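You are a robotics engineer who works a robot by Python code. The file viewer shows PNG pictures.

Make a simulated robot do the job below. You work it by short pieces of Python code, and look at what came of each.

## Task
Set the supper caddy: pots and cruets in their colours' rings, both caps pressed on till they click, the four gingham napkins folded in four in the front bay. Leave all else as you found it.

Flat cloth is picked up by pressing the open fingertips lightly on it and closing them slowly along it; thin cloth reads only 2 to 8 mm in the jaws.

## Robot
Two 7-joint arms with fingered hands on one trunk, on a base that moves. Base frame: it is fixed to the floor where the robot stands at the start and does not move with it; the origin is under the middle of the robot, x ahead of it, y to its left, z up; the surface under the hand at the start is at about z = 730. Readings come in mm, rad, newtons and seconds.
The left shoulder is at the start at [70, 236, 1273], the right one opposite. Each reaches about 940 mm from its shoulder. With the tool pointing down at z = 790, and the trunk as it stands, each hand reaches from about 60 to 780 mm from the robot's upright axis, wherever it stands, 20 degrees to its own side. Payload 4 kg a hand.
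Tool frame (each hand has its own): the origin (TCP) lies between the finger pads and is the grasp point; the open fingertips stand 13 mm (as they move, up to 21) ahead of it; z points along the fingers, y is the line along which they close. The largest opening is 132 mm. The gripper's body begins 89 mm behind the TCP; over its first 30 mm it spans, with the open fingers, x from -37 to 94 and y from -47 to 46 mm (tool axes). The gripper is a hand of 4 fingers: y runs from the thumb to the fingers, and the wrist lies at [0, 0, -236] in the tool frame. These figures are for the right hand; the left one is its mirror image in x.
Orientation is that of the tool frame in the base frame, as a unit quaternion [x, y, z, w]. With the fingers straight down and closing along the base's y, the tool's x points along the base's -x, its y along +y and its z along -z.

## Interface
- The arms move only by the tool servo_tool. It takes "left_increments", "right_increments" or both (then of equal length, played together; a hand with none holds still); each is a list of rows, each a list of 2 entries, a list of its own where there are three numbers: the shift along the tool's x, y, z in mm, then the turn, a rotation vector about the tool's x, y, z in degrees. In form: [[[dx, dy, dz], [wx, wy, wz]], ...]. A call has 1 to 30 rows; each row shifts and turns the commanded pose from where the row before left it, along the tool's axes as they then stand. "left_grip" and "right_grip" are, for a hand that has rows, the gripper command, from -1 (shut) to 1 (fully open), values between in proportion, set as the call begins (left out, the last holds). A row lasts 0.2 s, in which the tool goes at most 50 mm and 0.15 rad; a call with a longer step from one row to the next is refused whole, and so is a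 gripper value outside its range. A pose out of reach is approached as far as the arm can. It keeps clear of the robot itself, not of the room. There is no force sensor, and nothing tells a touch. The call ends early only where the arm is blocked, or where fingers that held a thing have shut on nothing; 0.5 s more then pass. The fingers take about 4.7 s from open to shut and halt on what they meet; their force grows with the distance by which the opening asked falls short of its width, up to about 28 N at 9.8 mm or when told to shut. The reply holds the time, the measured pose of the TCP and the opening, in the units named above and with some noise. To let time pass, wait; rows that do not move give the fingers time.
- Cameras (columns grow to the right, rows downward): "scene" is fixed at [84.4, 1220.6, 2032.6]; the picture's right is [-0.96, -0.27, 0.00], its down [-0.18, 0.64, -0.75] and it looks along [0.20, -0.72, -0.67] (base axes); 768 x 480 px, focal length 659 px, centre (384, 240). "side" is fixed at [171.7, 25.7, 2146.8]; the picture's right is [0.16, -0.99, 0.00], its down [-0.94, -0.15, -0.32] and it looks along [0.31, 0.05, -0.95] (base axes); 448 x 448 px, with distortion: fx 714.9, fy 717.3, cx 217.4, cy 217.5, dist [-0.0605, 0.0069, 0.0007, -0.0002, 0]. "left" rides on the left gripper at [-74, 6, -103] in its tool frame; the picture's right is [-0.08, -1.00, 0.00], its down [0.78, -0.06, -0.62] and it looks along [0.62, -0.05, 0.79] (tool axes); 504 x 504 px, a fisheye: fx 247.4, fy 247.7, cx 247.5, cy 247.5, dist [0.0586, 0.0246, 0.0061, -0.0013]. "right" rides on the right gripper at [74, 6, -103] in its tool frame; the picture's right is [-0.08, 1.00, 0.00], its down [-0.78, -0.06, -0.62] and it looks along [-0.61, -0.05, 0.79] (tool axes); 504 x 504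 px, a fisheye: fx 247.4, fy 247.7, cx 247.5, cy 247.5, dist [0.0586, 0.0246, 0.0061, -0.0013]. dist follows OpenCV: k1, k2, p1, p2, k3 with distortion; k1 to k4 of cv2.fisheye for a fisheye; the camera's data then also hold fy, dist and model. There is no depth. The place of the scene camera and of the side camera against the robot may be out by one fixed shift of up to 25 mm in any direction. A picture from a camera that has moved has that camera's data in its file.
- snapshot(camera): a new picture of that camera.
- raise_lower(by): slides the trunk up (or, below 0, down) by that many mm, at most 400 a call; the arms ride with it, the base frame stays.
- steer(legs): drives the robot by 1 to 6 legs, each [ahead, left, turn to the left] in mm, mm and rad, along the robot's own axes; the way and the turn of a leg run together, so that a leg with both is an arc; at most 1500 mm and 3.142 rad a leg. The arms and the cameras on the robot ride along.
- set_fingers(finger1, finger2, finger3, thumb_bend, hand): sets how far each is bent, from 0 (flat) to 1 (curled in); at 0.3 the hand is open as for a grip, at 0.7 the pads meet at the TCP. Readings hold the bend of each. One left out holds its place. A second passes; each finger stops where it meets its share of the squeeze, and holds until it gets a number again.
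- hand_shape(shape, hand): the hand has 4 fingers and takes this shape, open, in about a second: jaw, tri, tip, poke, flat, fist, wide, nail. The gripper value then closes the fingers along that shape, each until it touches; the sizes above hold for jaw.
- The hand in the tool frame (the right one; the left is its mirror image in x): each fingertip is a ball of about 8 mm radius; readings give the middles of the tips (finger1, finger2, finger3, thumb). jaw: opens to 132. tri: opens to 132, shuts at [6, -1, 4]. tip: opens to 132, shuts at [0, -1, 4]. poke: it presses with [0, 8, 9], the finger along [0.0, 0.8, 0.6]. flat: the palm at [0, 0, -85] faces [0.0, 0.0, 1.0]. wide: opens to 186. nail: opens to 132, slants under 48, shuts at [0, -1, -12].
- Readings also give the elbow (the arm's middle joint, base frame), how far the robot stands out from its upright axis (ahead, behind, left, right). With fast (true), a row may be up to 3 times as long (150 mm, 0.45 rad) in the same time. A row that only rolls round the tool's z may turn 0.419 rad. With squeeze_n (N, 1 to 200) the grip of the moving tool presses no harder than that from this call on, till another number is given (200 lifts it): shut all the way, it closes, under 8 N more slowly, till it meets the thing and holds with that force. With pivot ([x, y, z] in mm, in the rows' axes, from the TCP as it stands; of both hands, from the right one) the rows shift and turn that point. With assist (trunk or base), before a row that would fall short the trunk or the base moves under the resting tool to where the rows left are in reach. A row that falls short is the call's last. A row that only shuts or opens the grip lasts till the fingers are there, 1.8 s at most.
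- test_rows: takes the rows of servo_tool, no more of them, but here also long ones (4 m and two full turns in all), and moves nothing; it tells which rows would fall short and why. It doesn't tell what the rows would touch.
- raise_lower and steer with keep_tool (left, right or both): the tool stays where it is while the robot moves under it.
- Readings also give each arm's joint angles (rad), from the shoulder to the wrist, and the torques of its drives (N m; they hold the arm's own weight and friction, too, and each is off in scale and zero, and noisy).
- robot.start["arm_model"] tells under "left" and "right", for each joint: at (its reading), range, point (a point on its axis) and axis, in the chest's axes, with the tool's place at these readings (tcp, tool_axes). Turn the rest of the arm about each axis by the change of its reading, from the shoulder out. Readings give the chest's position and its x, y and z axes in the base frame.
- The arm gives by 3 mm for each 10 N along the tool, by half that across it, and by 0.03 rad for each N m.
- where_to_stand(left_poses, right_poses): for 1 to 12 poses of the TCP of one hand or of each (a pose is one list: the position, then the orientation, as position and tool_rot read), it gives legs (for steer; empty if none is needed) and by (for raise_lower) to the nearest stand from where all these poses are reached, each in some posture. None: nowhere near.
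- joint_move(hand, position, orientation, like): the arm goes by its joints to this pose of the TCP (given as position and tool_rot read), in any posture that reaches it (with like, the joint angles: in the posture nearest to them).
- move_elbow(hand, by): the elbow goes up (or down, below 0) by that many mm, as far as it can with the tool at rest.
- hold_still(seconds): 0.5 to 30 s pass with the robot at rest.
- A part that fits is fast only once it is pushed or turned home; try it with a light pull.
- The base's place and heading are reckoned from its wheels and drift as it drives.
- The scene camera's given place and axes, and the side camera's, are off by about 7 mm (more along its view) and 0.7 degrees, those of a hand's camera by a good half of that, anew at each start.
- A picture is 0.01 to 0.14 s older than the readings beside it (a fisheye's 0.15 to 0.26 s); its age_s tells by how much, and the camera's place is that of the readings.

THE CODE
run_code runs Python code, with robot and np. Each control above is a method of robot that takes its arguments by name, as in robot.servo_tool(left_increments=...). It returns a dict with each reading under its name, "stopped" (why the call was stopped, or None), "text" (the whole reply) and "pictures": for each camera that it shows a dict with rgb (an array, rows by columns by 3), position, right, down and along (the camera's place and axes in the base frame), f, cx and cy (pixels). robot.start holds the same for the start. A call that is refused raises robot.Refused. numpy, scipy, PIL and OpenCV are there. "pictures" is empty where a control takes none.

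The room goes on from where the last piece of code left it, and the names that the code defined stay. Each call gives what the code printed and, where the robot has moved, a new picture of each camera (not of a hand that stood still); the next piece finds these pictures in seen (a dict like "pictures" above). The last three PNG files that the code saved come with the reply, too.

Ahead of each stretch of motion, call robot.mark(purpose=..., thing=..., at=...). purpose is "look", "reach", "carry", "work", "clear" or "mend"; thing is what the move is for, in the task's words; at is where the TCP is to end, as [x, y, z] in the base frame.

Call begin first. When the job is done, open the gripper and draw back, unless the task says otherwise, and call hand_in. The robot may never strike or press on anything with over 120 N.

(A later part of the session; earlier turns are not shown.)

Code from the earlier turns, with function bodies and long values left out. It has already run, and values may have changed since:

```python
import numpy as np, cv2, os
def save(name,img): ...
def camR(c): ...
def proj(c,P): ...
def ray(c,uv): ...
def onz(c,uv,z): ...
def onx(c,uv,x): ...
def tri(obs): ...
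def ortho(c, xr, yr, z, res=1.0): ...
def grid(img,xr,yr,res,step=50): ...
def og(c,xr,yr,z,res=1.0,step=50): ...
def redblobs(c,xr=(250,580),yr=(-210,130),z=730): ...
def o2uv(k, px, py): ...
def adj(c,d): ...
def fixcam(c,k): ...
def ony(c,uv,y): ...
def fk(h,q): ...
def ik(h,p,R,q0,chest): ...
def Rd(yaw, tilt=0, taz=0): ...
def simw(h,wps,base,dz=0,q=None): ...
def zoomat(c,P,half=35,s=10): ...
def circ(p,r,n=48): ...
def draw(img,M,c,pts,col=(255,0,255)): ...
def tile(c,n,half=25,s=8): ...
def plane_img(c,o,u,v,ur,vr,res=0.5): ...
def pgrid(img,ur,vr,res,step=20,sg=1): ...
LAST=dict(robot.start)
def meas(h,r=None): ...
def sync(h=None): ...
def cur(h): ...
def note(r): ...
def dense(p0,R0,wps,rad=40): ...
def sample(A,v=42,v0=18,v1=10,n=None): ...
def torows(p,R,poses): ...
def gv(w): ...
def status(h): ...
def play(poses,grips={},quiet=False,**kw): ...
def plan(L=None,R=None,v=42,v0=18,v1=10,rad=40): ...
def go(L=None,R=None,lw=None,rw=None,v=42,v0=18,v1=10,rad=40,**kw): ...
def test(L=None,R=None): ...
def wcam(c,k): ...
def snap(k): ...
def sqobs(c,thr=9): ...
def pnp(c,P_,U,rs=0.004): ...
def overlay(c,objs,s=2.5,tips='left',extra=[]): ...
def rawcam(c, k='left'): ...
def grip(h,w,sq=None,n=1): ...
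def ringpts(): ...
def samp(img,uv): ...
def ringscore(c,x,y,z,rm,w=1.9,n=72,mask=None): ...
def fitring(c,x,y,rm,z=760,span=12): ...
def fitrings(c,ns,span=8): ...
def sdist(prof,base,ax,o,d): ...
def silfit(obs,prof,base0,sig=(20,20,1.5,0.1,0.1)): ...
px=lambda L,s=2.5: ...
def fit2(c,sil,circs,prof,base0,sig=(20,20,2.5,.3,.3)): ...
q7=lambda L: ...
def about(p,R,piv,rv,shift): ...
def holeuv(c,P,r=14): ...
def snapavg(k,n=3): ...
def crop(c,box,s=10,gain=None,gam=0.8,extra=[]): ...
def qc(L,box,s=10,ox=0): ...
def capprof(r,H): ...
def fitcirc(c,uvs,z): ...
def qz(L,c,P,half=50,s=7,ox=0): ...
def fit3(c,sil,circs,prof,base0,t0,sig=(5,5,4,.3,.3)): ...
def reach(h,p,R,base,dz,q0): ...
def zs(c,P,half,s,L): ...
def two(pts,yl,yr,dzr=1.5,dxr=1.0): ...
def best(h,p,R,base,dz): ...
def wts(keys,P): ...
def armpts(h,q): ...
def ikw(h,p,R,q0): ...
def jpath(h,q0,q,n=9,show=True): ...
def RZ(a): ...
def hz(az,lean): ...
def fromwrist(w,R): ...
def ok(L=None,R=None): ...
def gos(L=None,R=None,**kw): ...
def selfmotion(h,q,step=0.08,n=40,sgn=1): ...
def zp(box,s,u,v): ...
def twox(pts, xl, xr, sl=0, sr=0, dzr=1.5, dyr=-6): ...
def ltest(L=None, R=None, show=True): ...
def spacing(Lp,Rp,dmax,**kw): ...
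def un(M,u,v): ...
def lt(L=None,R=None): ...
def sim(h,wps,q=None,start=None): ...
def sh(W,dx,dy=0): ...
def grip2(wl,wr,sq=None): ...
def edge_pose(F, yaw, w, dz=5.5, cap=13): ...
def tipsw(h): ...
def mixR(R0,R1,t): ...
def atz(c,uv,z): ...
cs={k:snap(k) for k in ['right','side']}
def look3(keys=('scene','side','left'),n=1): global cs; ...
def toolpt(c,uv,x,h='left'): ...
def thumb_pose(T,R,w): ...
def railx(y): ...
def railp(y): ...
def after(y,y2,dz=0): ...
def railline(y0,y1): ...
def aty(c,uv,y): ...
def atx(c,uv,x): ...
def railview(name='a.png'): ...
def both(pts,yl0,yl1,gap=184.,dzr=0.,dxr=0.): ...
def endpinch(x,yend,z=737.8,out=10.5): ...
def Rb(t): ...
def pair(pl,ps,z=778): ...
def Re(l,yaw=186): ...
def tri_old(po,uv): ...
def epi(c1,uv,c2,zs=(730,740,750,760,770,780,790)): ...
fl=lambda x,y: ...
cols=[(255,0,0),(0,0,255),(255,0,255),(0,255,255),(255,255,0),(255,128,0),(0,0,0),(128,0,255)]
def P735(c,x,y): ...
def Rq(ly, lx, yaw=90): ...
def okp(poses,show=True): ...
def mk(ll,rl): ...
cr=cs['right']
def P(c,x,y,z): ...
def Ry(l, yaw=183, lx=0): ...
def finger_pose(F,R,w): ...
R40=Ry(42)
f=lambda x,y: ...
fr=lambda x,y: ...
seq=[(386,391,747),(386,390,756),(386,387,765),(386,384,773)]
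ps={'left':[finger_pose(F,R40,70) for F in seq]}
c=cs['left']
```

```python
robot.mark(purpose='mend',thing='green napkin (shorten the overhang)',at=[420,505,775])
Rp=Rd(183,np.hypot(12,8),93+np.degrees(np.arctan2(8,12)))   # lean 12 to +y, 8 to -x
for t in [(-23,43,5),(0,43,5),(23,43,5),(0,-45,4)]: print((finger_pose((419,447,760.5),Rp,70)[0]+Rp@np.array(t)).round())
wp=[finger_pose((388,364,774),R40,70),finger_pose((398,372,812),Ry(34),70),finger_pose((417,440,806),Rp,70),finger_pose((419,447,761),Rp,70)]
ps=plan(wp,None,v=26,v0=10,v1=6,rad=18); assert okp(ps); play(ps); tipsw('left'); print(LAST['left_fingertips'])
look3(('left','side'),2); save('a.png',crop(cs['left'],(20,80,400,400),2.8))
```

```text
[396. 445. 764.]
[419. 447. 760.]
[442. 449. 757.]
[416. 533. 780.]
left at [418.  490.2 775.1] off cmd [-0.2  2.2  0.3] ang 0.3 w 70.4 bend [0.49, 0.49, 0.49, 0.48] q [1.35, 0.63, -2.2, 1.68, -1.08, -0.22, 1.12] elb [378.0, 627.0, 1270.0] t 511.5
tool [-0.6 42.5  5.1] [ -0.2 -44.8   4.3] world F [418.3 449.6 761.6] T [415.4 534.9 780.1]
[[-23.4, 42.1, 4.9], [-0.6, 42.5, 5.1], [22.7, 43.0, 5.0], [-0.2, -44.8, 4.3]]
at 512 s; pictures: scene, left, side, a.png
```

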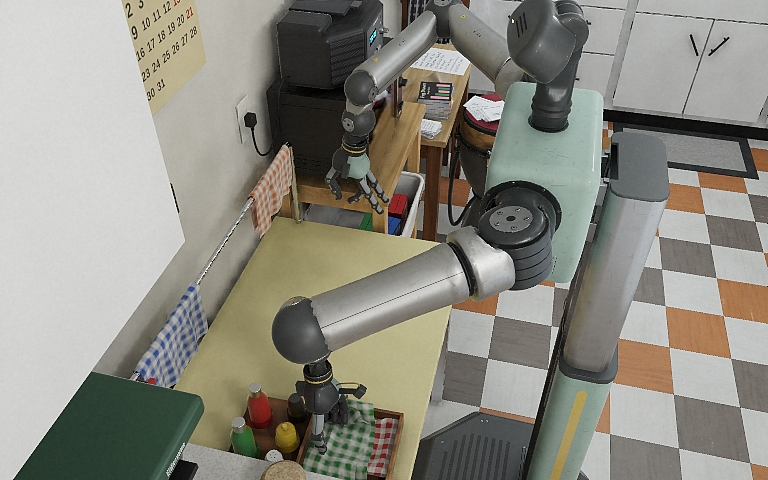

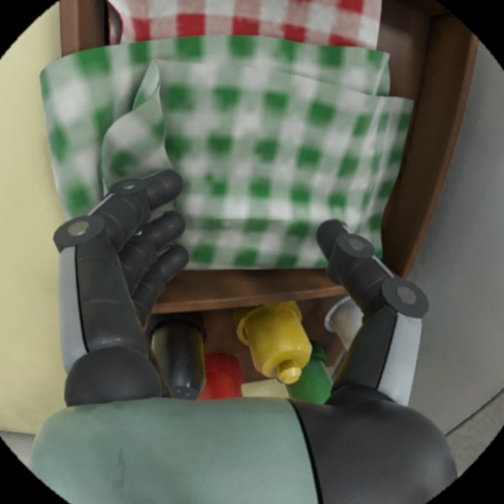

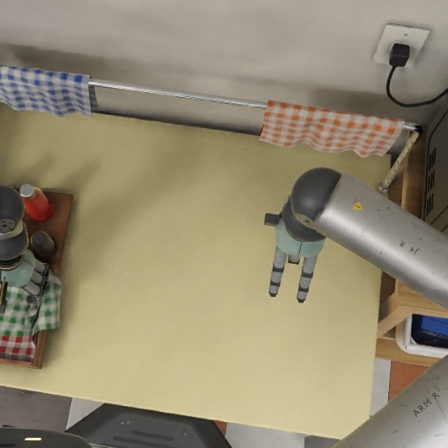

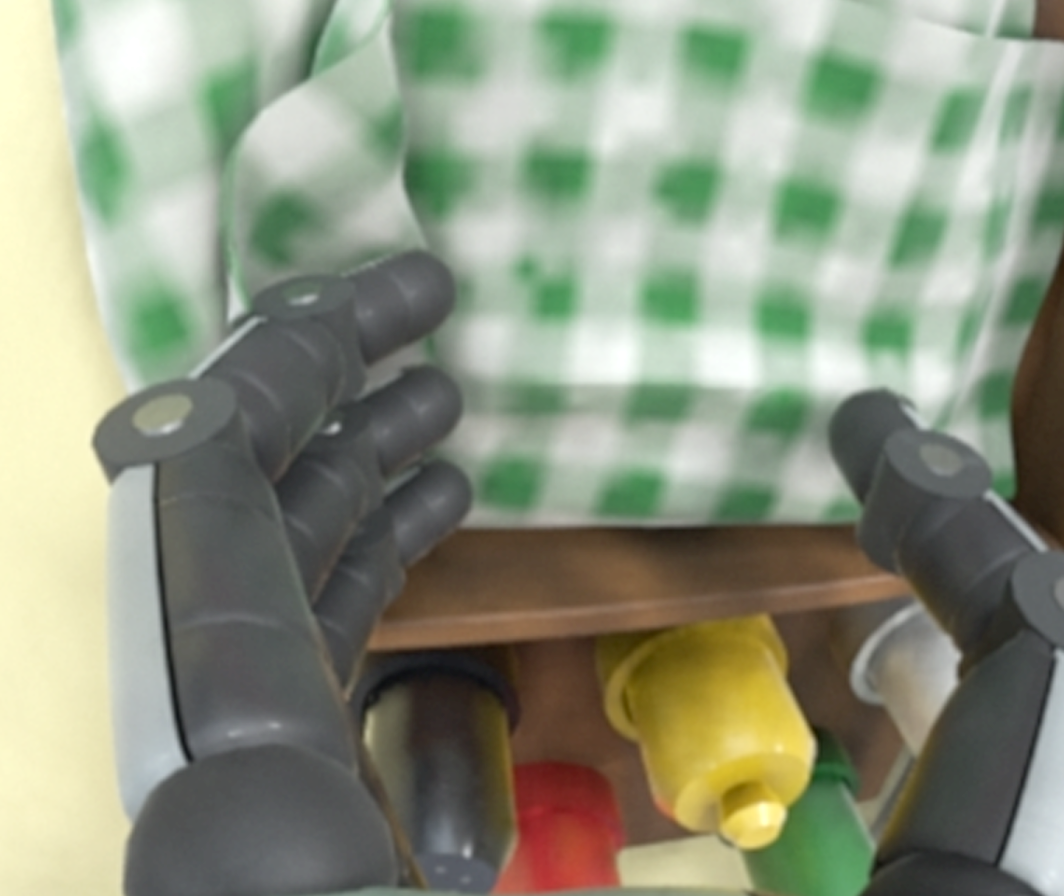

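```python
look3(('left','side','scene'),3); c=cs['left']; print(c['position'])
save('a.png',crop(c,(20,20,260,280),4.2))
save('b.png',og(c,(290,470),(360,520),770,res=0.18,step=20))
save('c.png',np.hstack([crop(cs['side'],(0,255,80,355),8),crop(cs['scene'],(310,370,400,470),8)]))
```

```text
[363.3 459.5 884.3]
at 512 s; pictures: a.png, b.png, c.png
```

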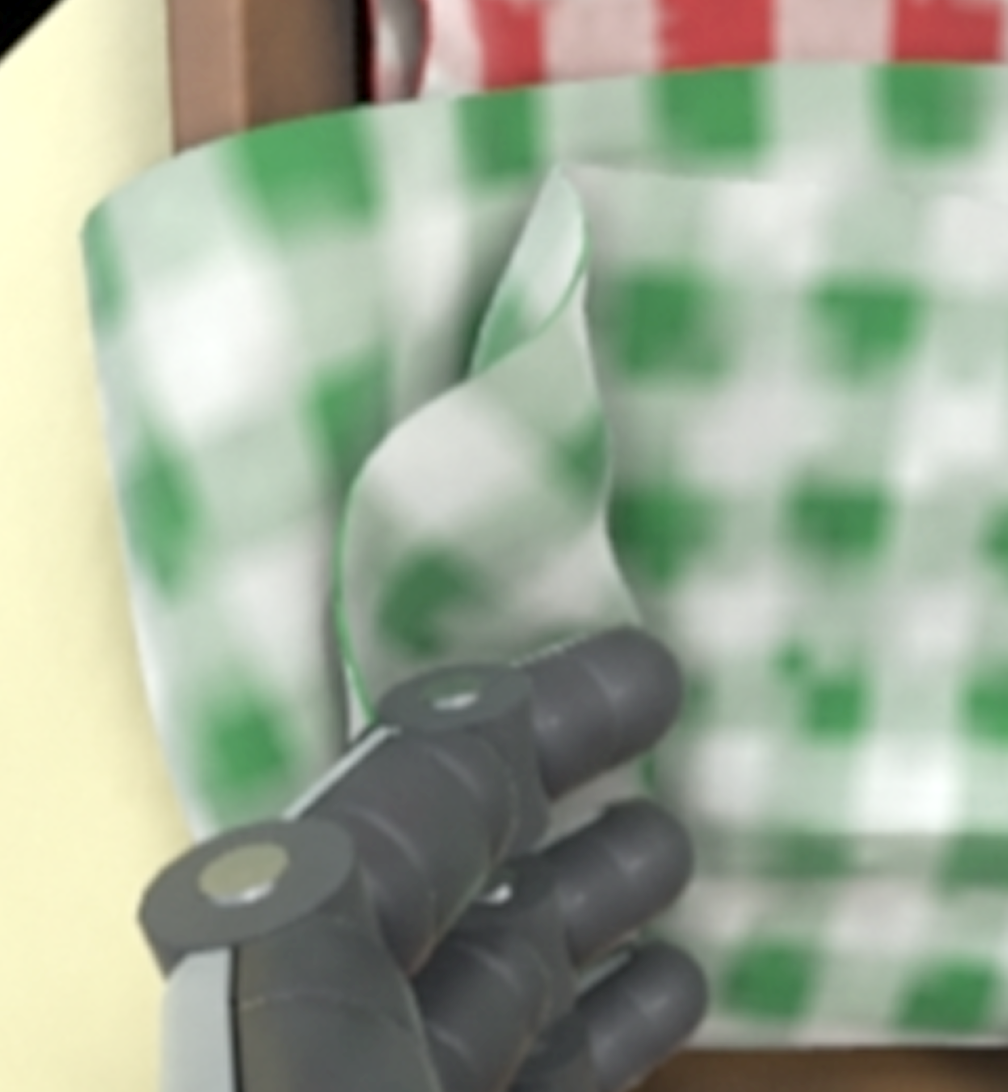

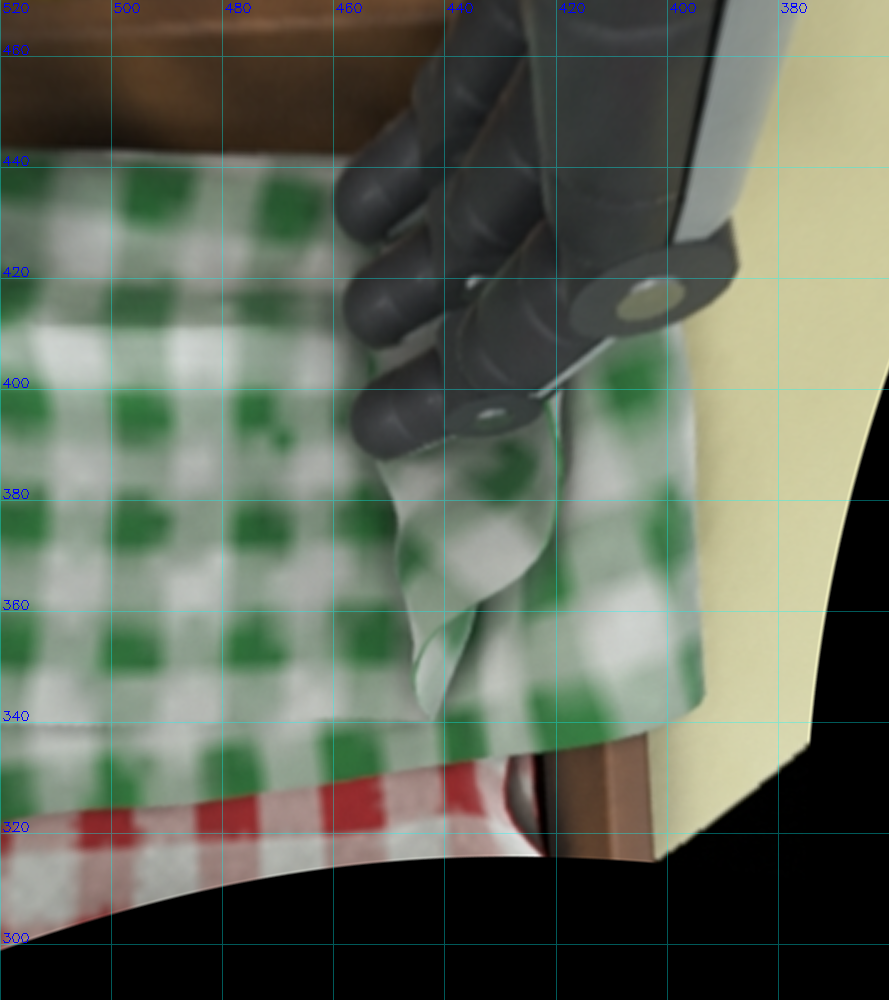

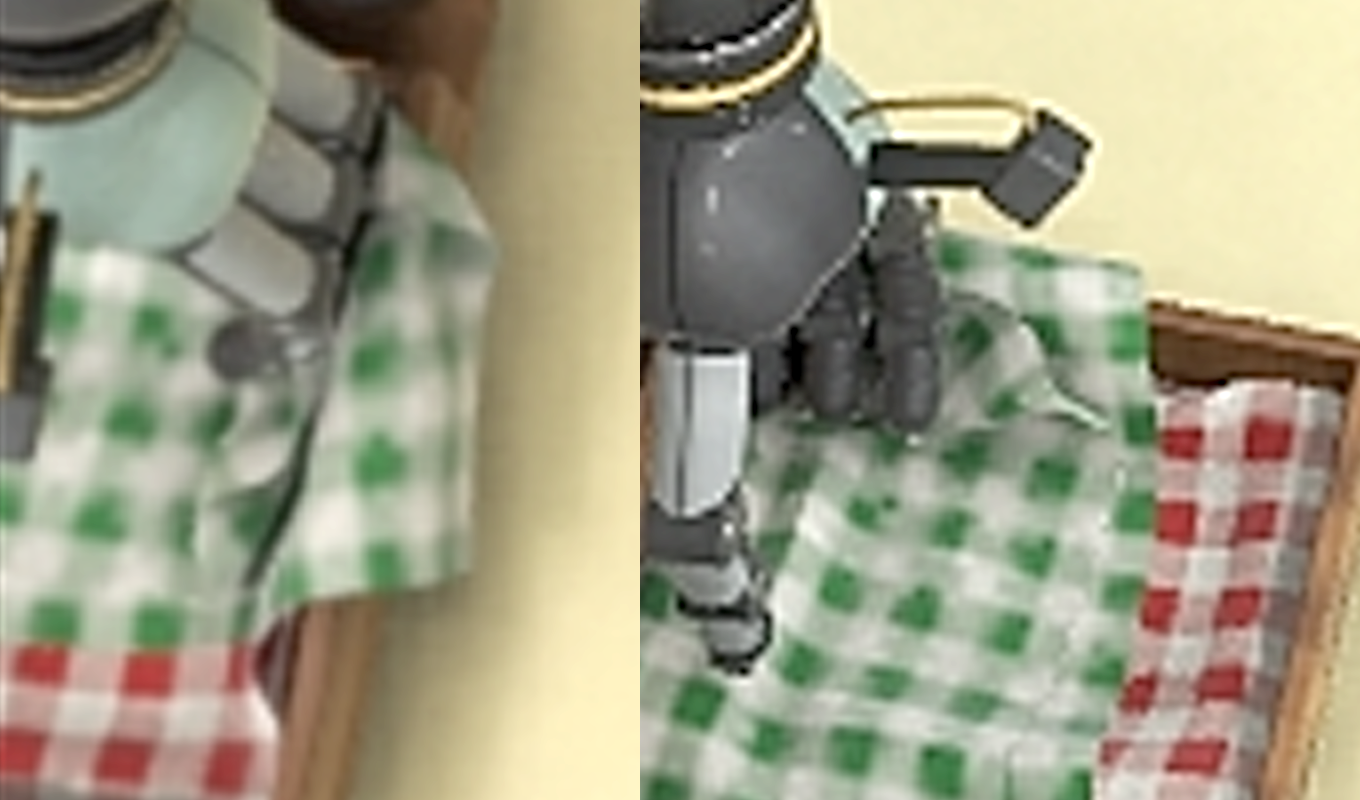

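```python
R25=Ry(25)
wp=[finger_pose((418,452,790),Rp,70),finger_pose((405,440,822),Ry(16),70),finger_pose((386,398,818),R25,70),finger_pose((385,397,797),R25,70)]
ps=plan(wp,None,v=24,v0=10,v1=7,rad=14); assert okp(ps); play(ps); tipsw('left')
look3(('left','side'),3); c=cs['left']; print(c['position']); save('a.png',crop(c,(80,60,360,360),3.5))
save('b.png',og(c,(290,470),(350,500),778,res=0.18,step=20))
```

```text
left at [382.7 435.6 820.7] off cmd [-0.4  1.8  1. ] ang 0.1 w 70.4 bend [0.49, 0.49, 0.49, 0.48] q [1.44, 0.29, -2.32, 1.88, -1.3, -0.32, 1.72] elb [427.0, 521.0, 1288.0] t 513.9
tool [-0.6 42.5  5.1] [ -0.2 -44.8   4.3] world F [384.  399.2 798.1] T [380.3 478.  835.7]
[314.4 383.9 912. ]
at 514 s; pictures: scene, left, side, a.png, b.png
```

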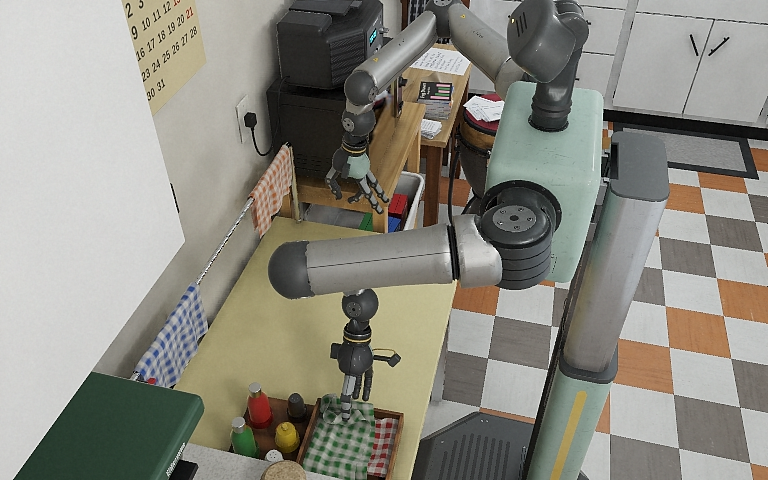

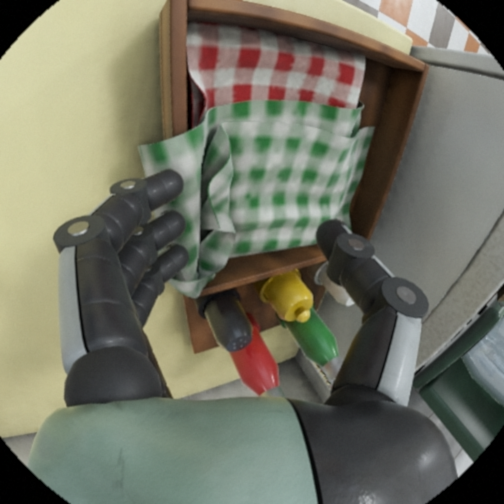

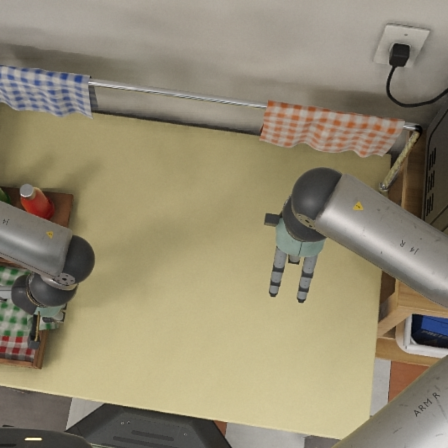

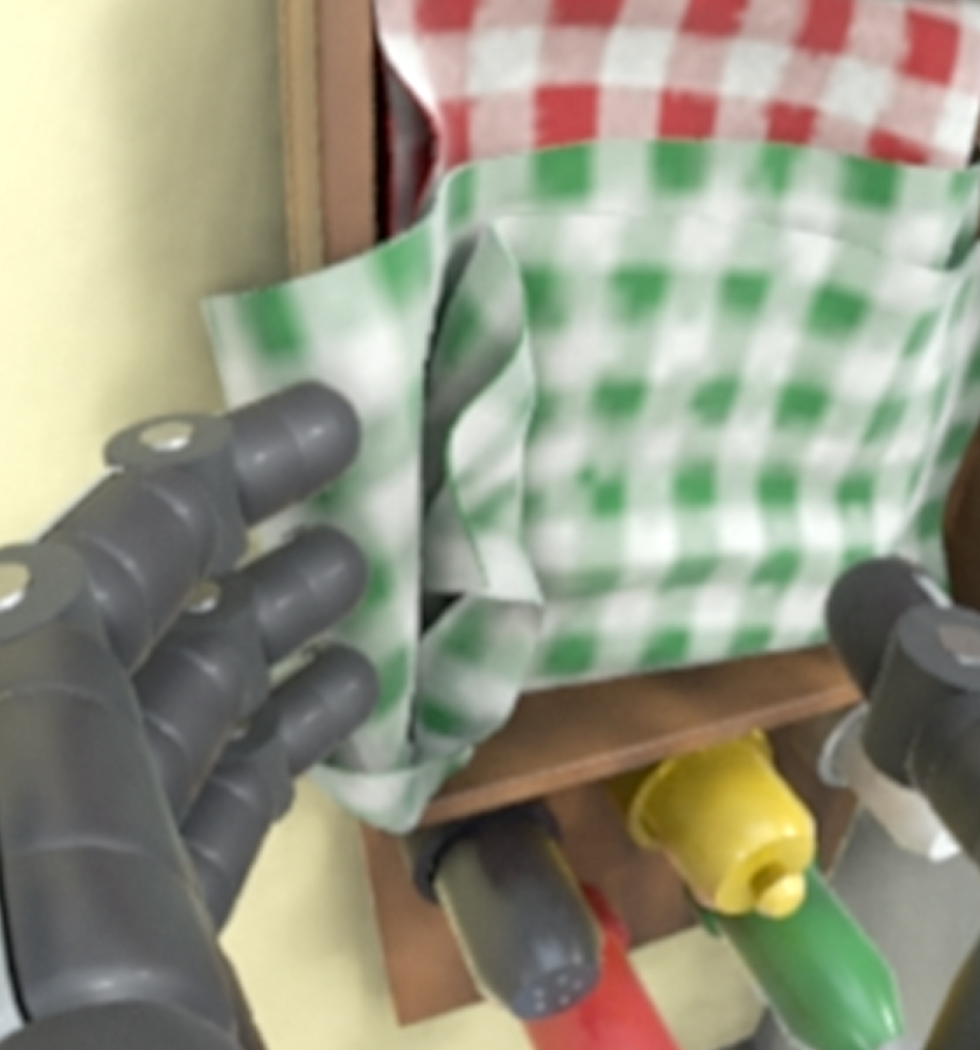

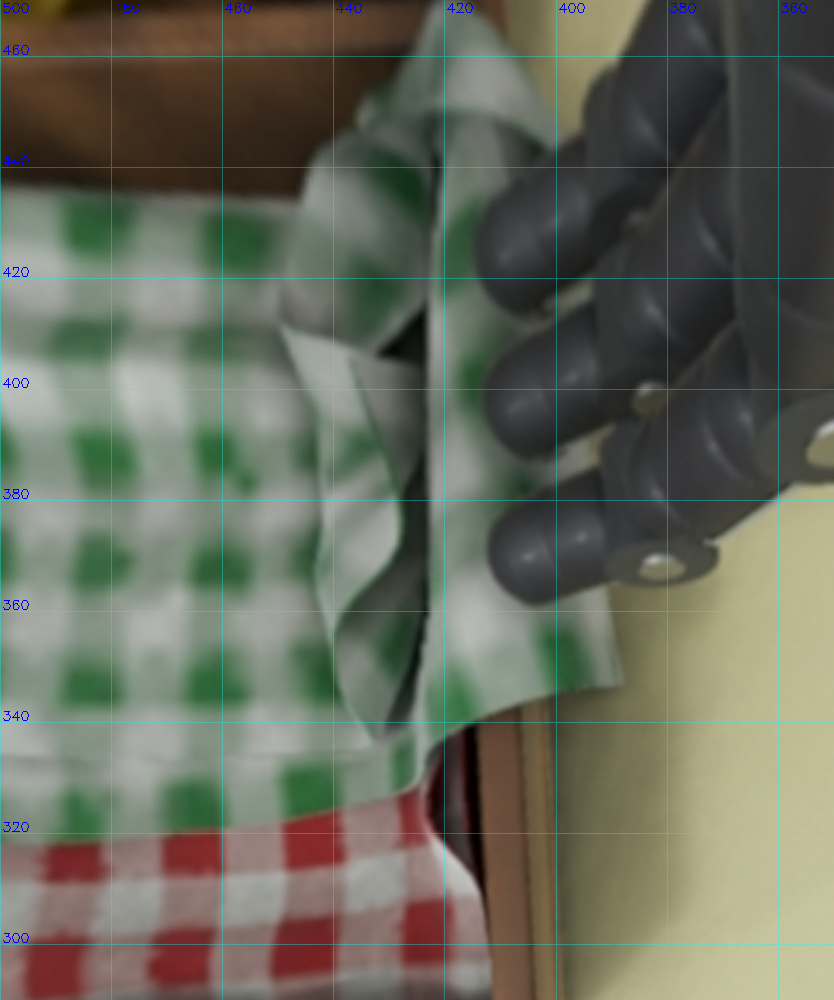

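```python
csc=snapavg('scene',4); csd=snapavg('side',4)
fl=lambda x,y:(80+x/3.5,60+y/3.5)
pts={'edge bulge':fl(450,445),'corner':fl(525,345),'edge end':fl(487,587),'fold tip':fl(541,603),'free fold':fl(492,226),'hump':fl(422,450),'botcorner':fl(202,300),'zfold':fl(525,480)}
ims=[]
for cam,box,s in ((csc,(325,385,395,445),14),(csd,(0,280,70,340),14)):
    im=crop(cam,box,s)
    for (k,uv),col in zip(pts.items(),cols):
        for i,z in enumerate((760,770,780,790,800)):
            q=proj(cam,atz(c,uv,z))[0]; cv2.circle(im,(int((q[0]-box[0])*s),int((q[1]-box[1])*s)),2 if i else 5,col,-1)
    ims.append(im)
for (k,uv),col in zip(pts.items(),cols): print(k,col,[atz(c,uv,z).round().tolist() for z in (760,780,800)])
save('a.png',ims[0]); save('b.png',ims[1]); save('c.png',crop(c,(170,100,270,310),5,gam=1.1))
```

```text
edge bulge (255, 0, 0) [[383.0, 434.0, 760.0], [374.0, 428.0, 780.0], [365.0, 421.0, 800.0]]
corner (0, 0, 255) [[363.0, 448.0, 760.0], [356.0, 440.0, 780.0], [350.0, 431.0, 800.0]]
edge end (255, 0, 255) [[418.0, 444.0, 760.0], [404.0, 436.0, 780.0], [390.0, 428.0, 800.0]]
fold tip (0, 255, 255) [[424.0, 458.0, 760.0], [410.0, 448.0, 780.0], [395.0, 438.0, 800.0]]
free fold (255, 255, 0) [[340.0, 440.0, 760.0], [337.0, 432.0, 780.0], [333.0, 425.0, 800.0]]
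hump (255, 128, 0) [[383.0, 428.0, 760.0], [374.0, 423.0, 780.0], [365.0, 417.0, 800.0]]
botcorner (0, 0, 0) [[351.0, 389.0, 760.0], [347.0, 388.0, 780.0], [342.0, 387.0, 800.0]]
zfold (128, 0, 255) [[392.0, 451.0, 760.0], [382.0, 442.0, 780.0], [372.0, 433.0, 800.0]]
at 514 s; pictures: a.png, b.png, c.png
```

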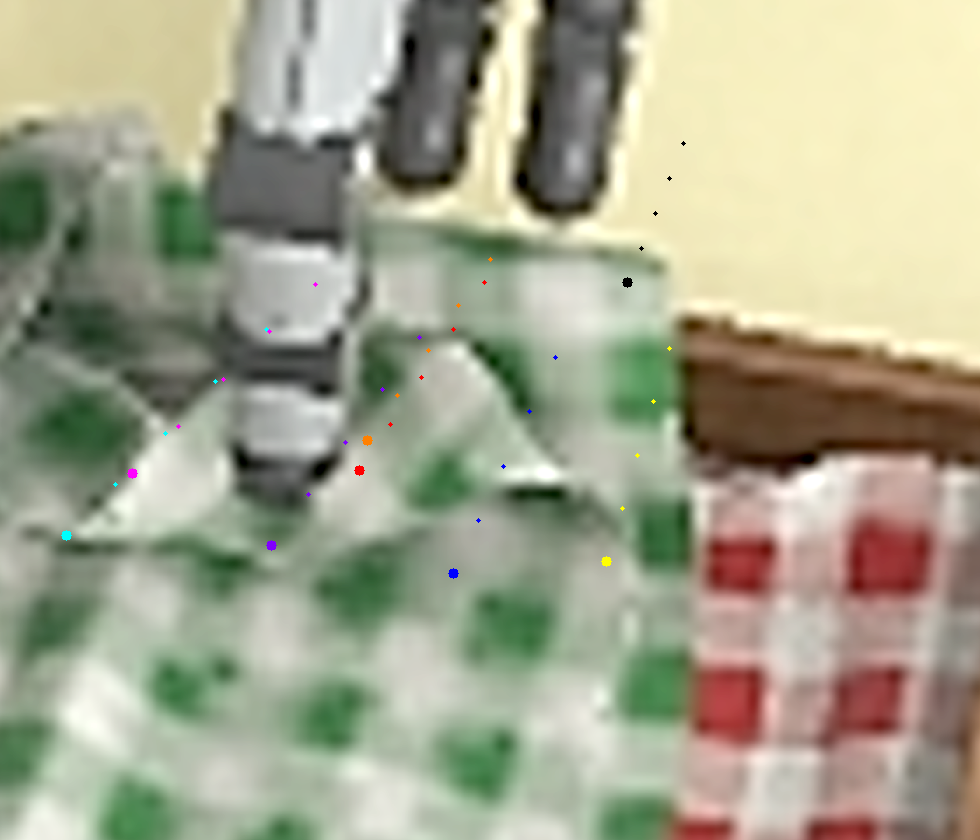

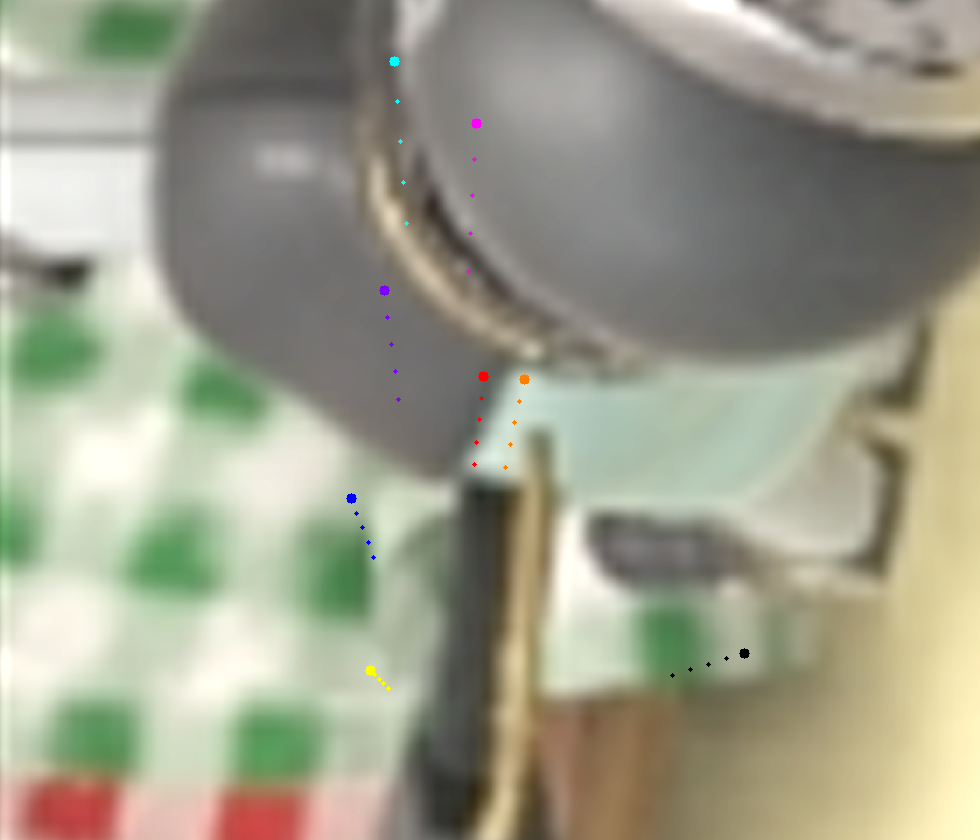

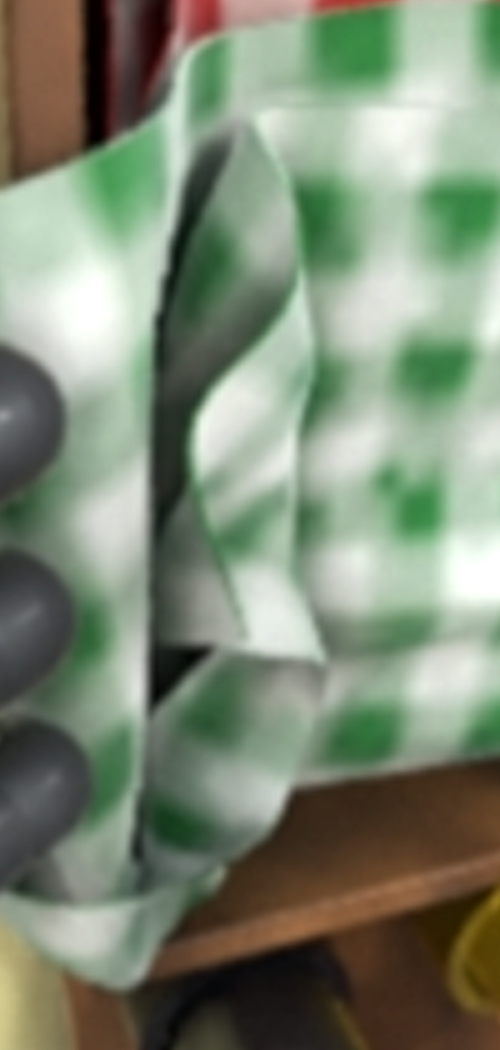

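```python
cA=c
robot.mark(purpose='mend',thing='green napkin (flipped corner of the top ply)',at=[396,440,785])
Rm=Ry(-22)
wp=[finger_pose((390,405,815),Ry(8),50),finger_pose((396,416,818),Rm,30)]
ps=plan(wp,None,v=24,v0=10,v1=7,rad=14); assert okp(ps); play(ps,{'left':gv(30)}); tipsw('left')
look3(('left',),3); c=cs['left']; print(c['position'])
box=(170,80,330,330); s=4.3; im=crop(c,box,s)
for (k,uv),col in zip(pts.items(),cols):
    for i,z in enumerate((760,770,780,790,800)):
        q=proj(c,atz(cA,uv,z))[0]; cv2.circle(im,(int((q[0]-box[0])*s),int((q[1]-box[1])*s)),2 if i else 4,col,-1)
save('a.png',np.hstack([im,crop(c,box,s)]))
```

```text
left at [394.3 439.8 814.7] off cmd [-0.5  0.6  0.7] ang 0.3 w 30.0 bend [0.61, 0.61, 0.61, 0.61] q [1.32, 1.1, -2.15, 1.96, -0.56, -0.11, 0.73] elb [263.0, 741.0, 1291.0] t 517.5
tool [ 0.  22.1  5. ] [  0.2 -25.2   3.3] world F [395.5 417.5 818.4] T [393.2 461.9 802.2]
[322.1 470.  913.2]
at 517 s; pictures: scene, left, side, a.png
```

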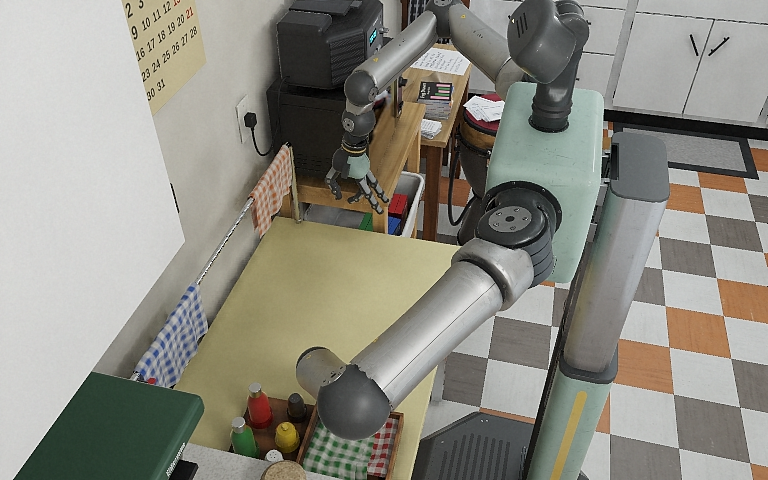

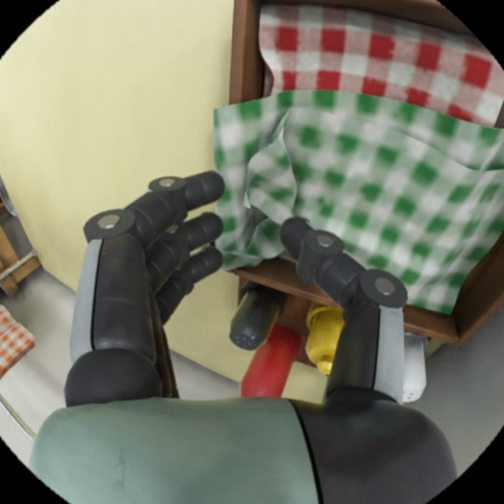

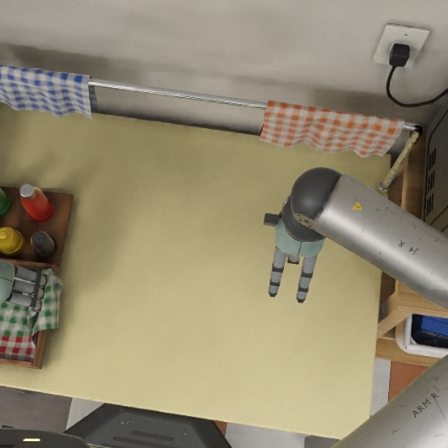

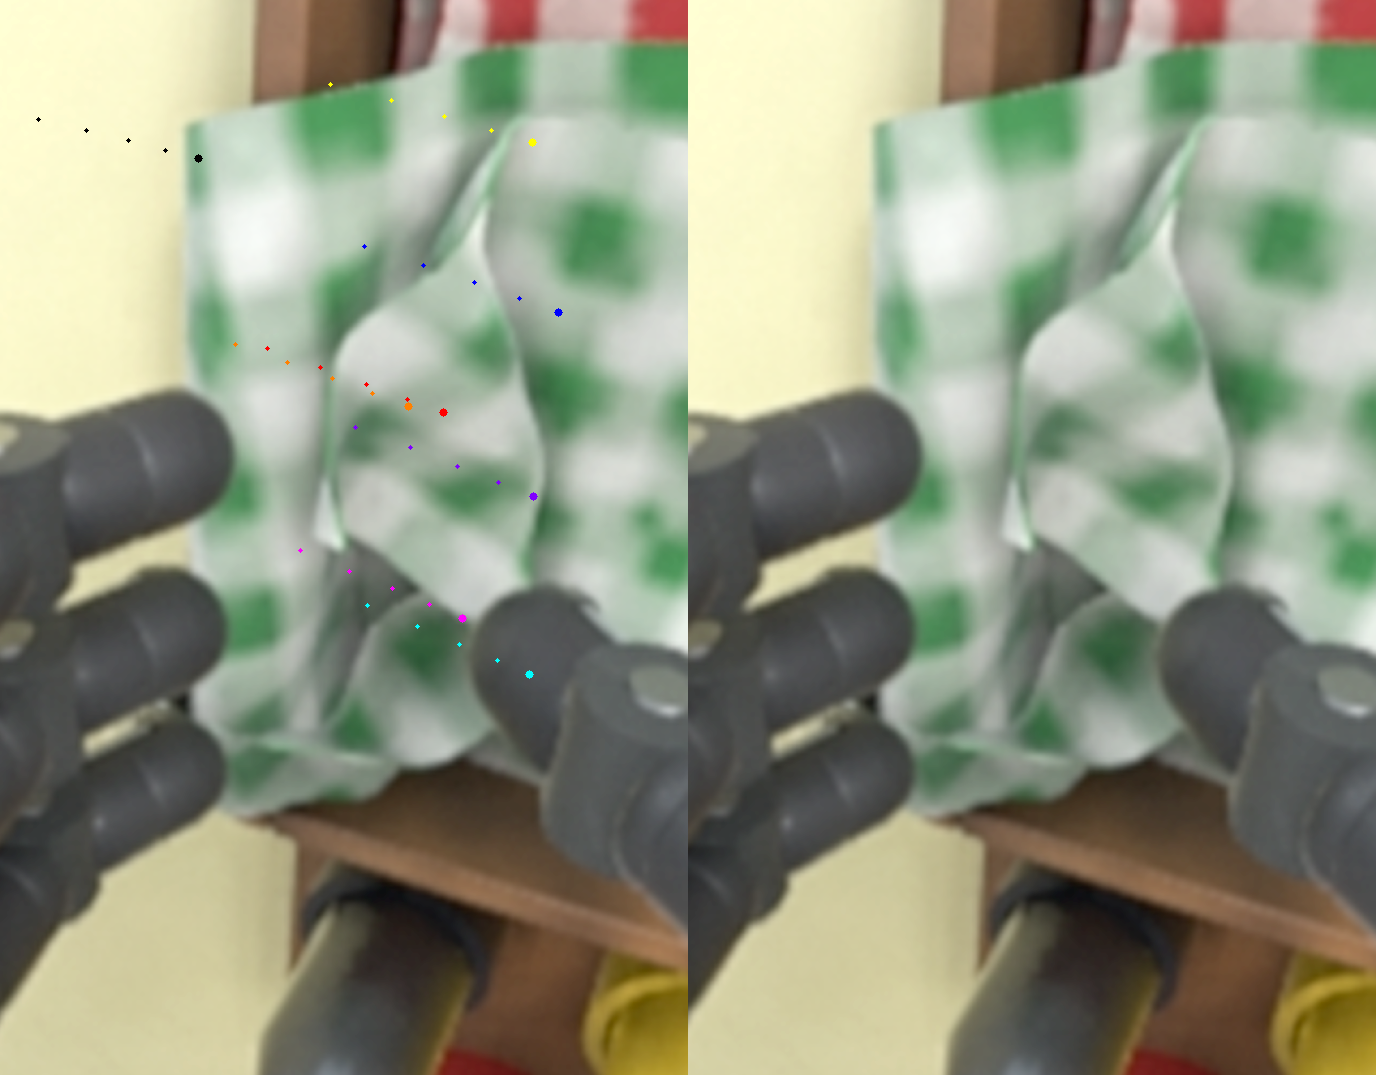

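```python
Rm=Ry(-25)
ps=plan([finger_pose((389,414,800),Rm,32),finger_pose((389,415.5,789.5),Rm,32)],None,v=12,v0=8,v1=6,rad=6); assert okp(ps); play(ps,{'left':gv(32)}); tipsw('left')
look3(('left',),2); im1=crop(cs['left'],(170,120,340,320),4)
ps={'left':[finger_pose((389,415.5+k,789.5),Rm,w) for w,k in ((25,0),(19,0.3),(13,0.6),(8,1),(3,1.3),(0,1.5),(0,1.5))]}
play(ps,{'left':-1},squeeze_n=14); tipsw('left'); print(LAST['left_fingertips'])
look3(('left',),2); im2=crop(cs['left'],(170,120,340,320),4)
save('a.png',np.hstack([im1,im2]))
```

```text
left at [386.8 440.  783.9] off cmd [-1.   0.7  0. ] ang 0.5 w 32.8 bend [0.6, 0.61, 0.6, 0.6] q [1.22, 1.09, -2.15, 1.87, -0.44, -0.04, 0.65] elb [261.0, 738.0, 1273.0] t 518.5
tool [ 0.  23.9  5.2] [  0.  -25.3   2.2] world F [388.1 416.2 789.5] T [385.6 461.9 771.1]
left at [387.5 427.6 791.9] off cmd [-1.   1.2  1.2] ang 0.5 w 0.0 bend [0.72, 0.7, 0.72, 0.7] q [1.23, 1.08, -2.14, 1.9, -0.46, -0.07, 0.68] elb [264.0, 737.0, 1273.0] t 520.4
tool [-0.4  7.6  5.4] [-0.3 -9.3  4.1] world F [387.6 418.4 790.3] T [386.8 434.2 784.2]
[[-23.3, 1.4, 6.5], [-0.4, 7.6, 5.4], [23.1, 1.3, 6.7], [-0.3, -9.3, 4.1]]
at 521 s; pictures: scene, left, side, a.png
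```

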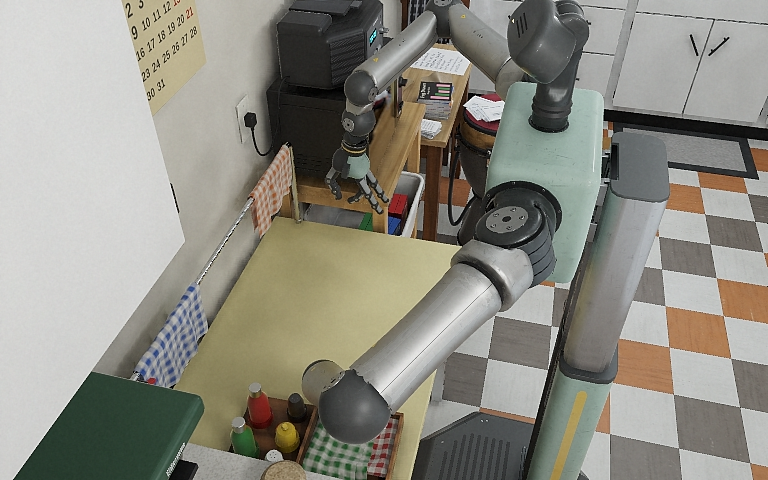

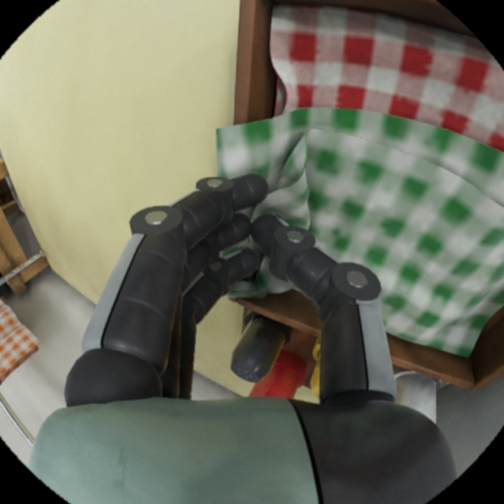

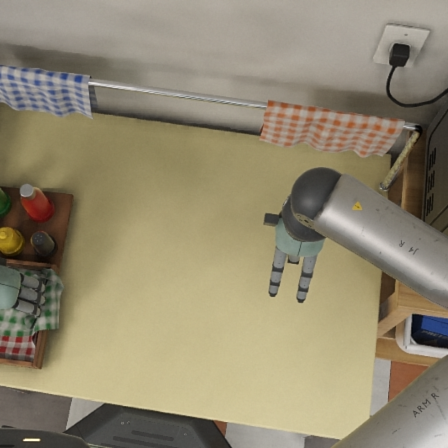

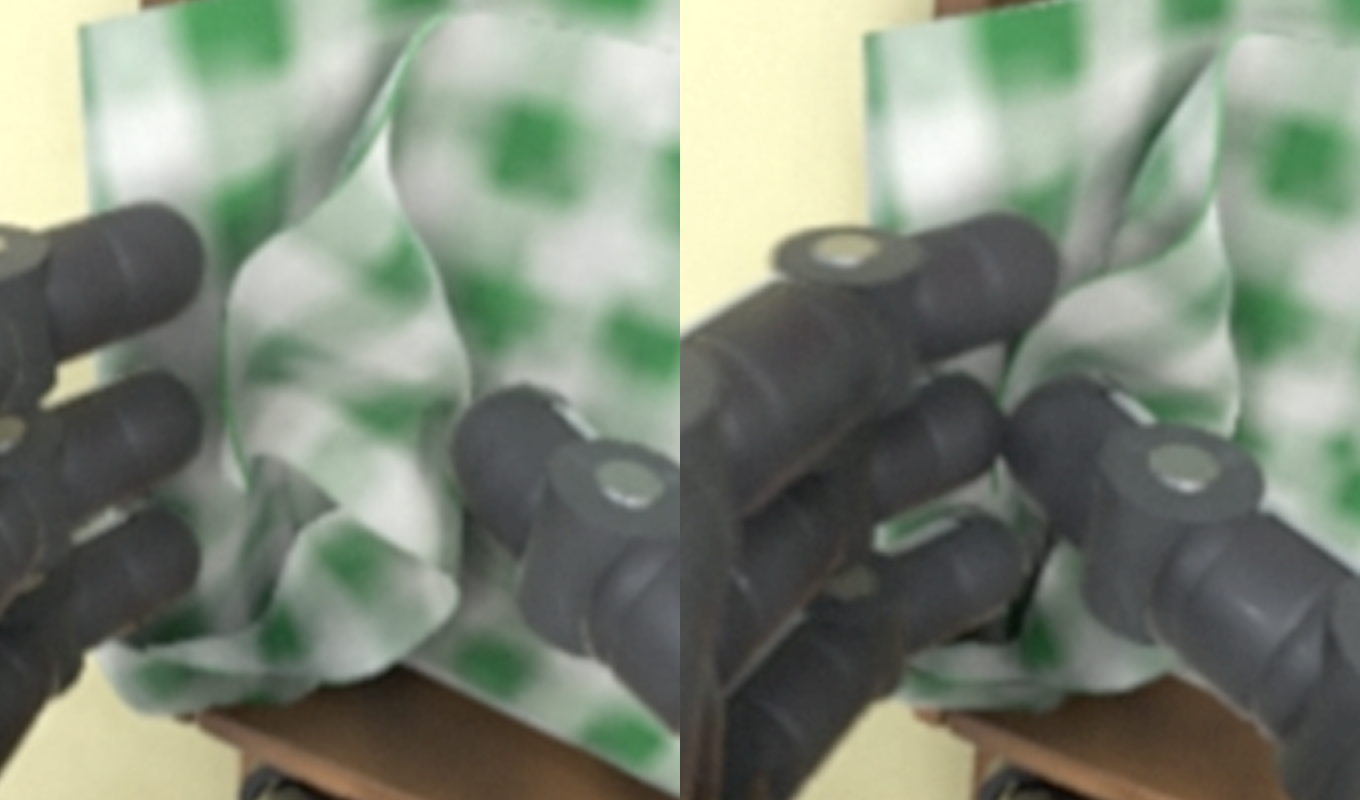

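```python
p,R=cur('left'); play({'left':[(p+np.array([-1,-1,5]),R),(p+np.array([-3,-2,10]),R),(p+np.array([-6,-4,16]),R)]}); tipsw('left')
look3(('left',),2); save('a.png',crop(cs['left'],(170,100,350,320),4.5))
```

```text
left at [381.4 423.1 807.7] off cmd [-1.1  0.7  1. ] ang 0.5 w 0.0 bend [0.76, 0.68, 0.76, 0.7] q [1.25, 1.11, -2.13, 1.96, -0.49, -0.1, 0.7] elb [258.0, 742.0, 1280.0] t 521.6
tool [0.  8.7 6.5] [ 0.7 -2.5  2.6] world F [382.  412.5 805.6] T [382.  424.3 804.3]
at 522 s; pictures: scene, left, side, a.png
```

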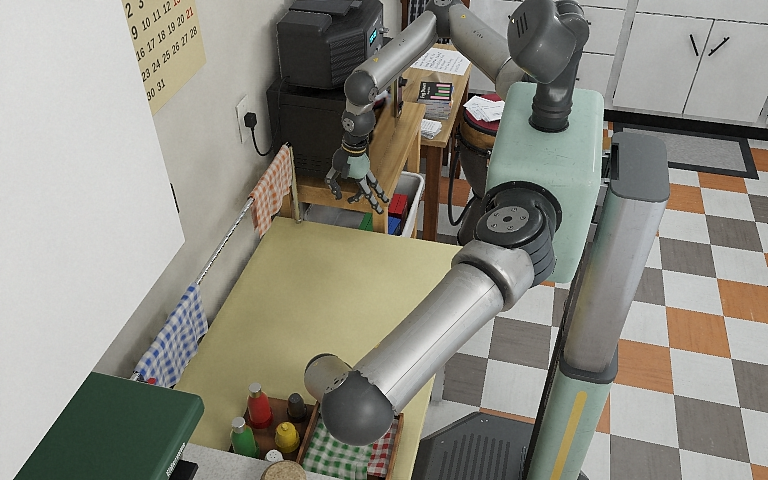

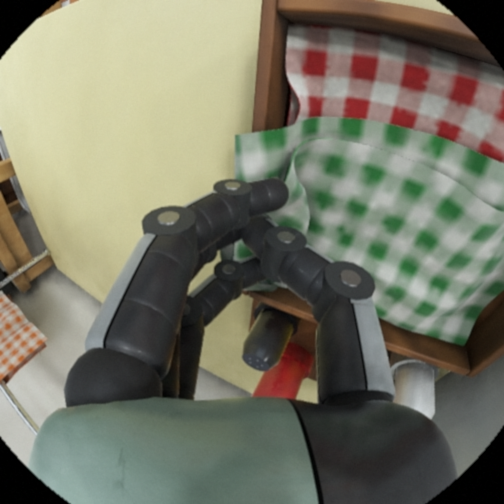

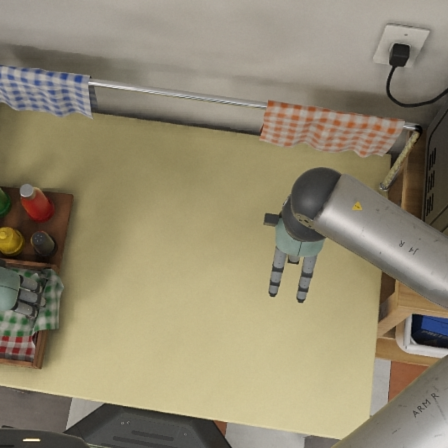

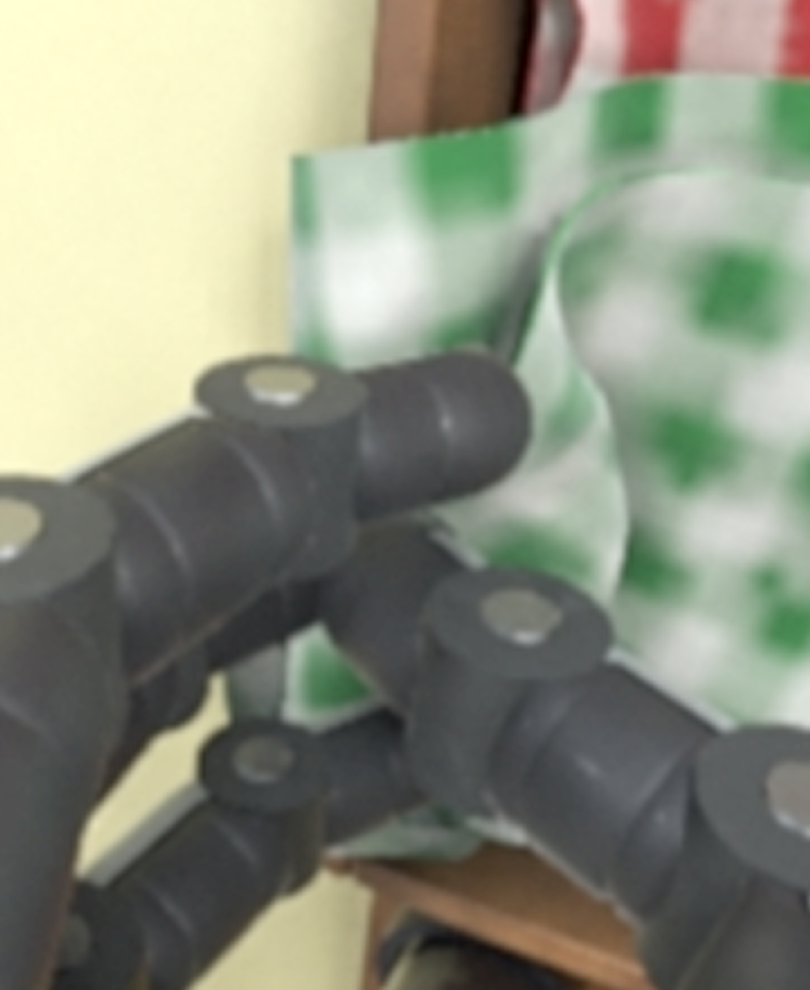

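```python
p,R=cur('left'); play({'left':[(p+np.array([-6,-5,1]),R),(p+np.array([-13,-12,1]),R),(p+np.array([-20,-19,0]),R)]}); tipsw('left')
look3(('left','side'),2); save('a.png',crop(cs['left'],(170,100,380,340),4.5)); save('b.png',crop(cs['side'],(0,255,80,365),9))
```

```text
left at [361.5 403.9 807.6] off cmd [-1.   0.5  0.9] ang 0.5 w 0.0 bend [0.76, 0.68, 0.76, 0.7] q [1.22, 1.1, -2.13, 2.02, -0.48, -0.17, 0.71] elb [258.0, 740.0, 1274.0] t 522.9
tool [0.  8.7 6.5] [ 0.7 -2.5  2.6] world F [362.1 393.3 805.5] T [362.1 405.1 804.2]
at 523 s; pictures: scene, left, side, a.png, b.png
```

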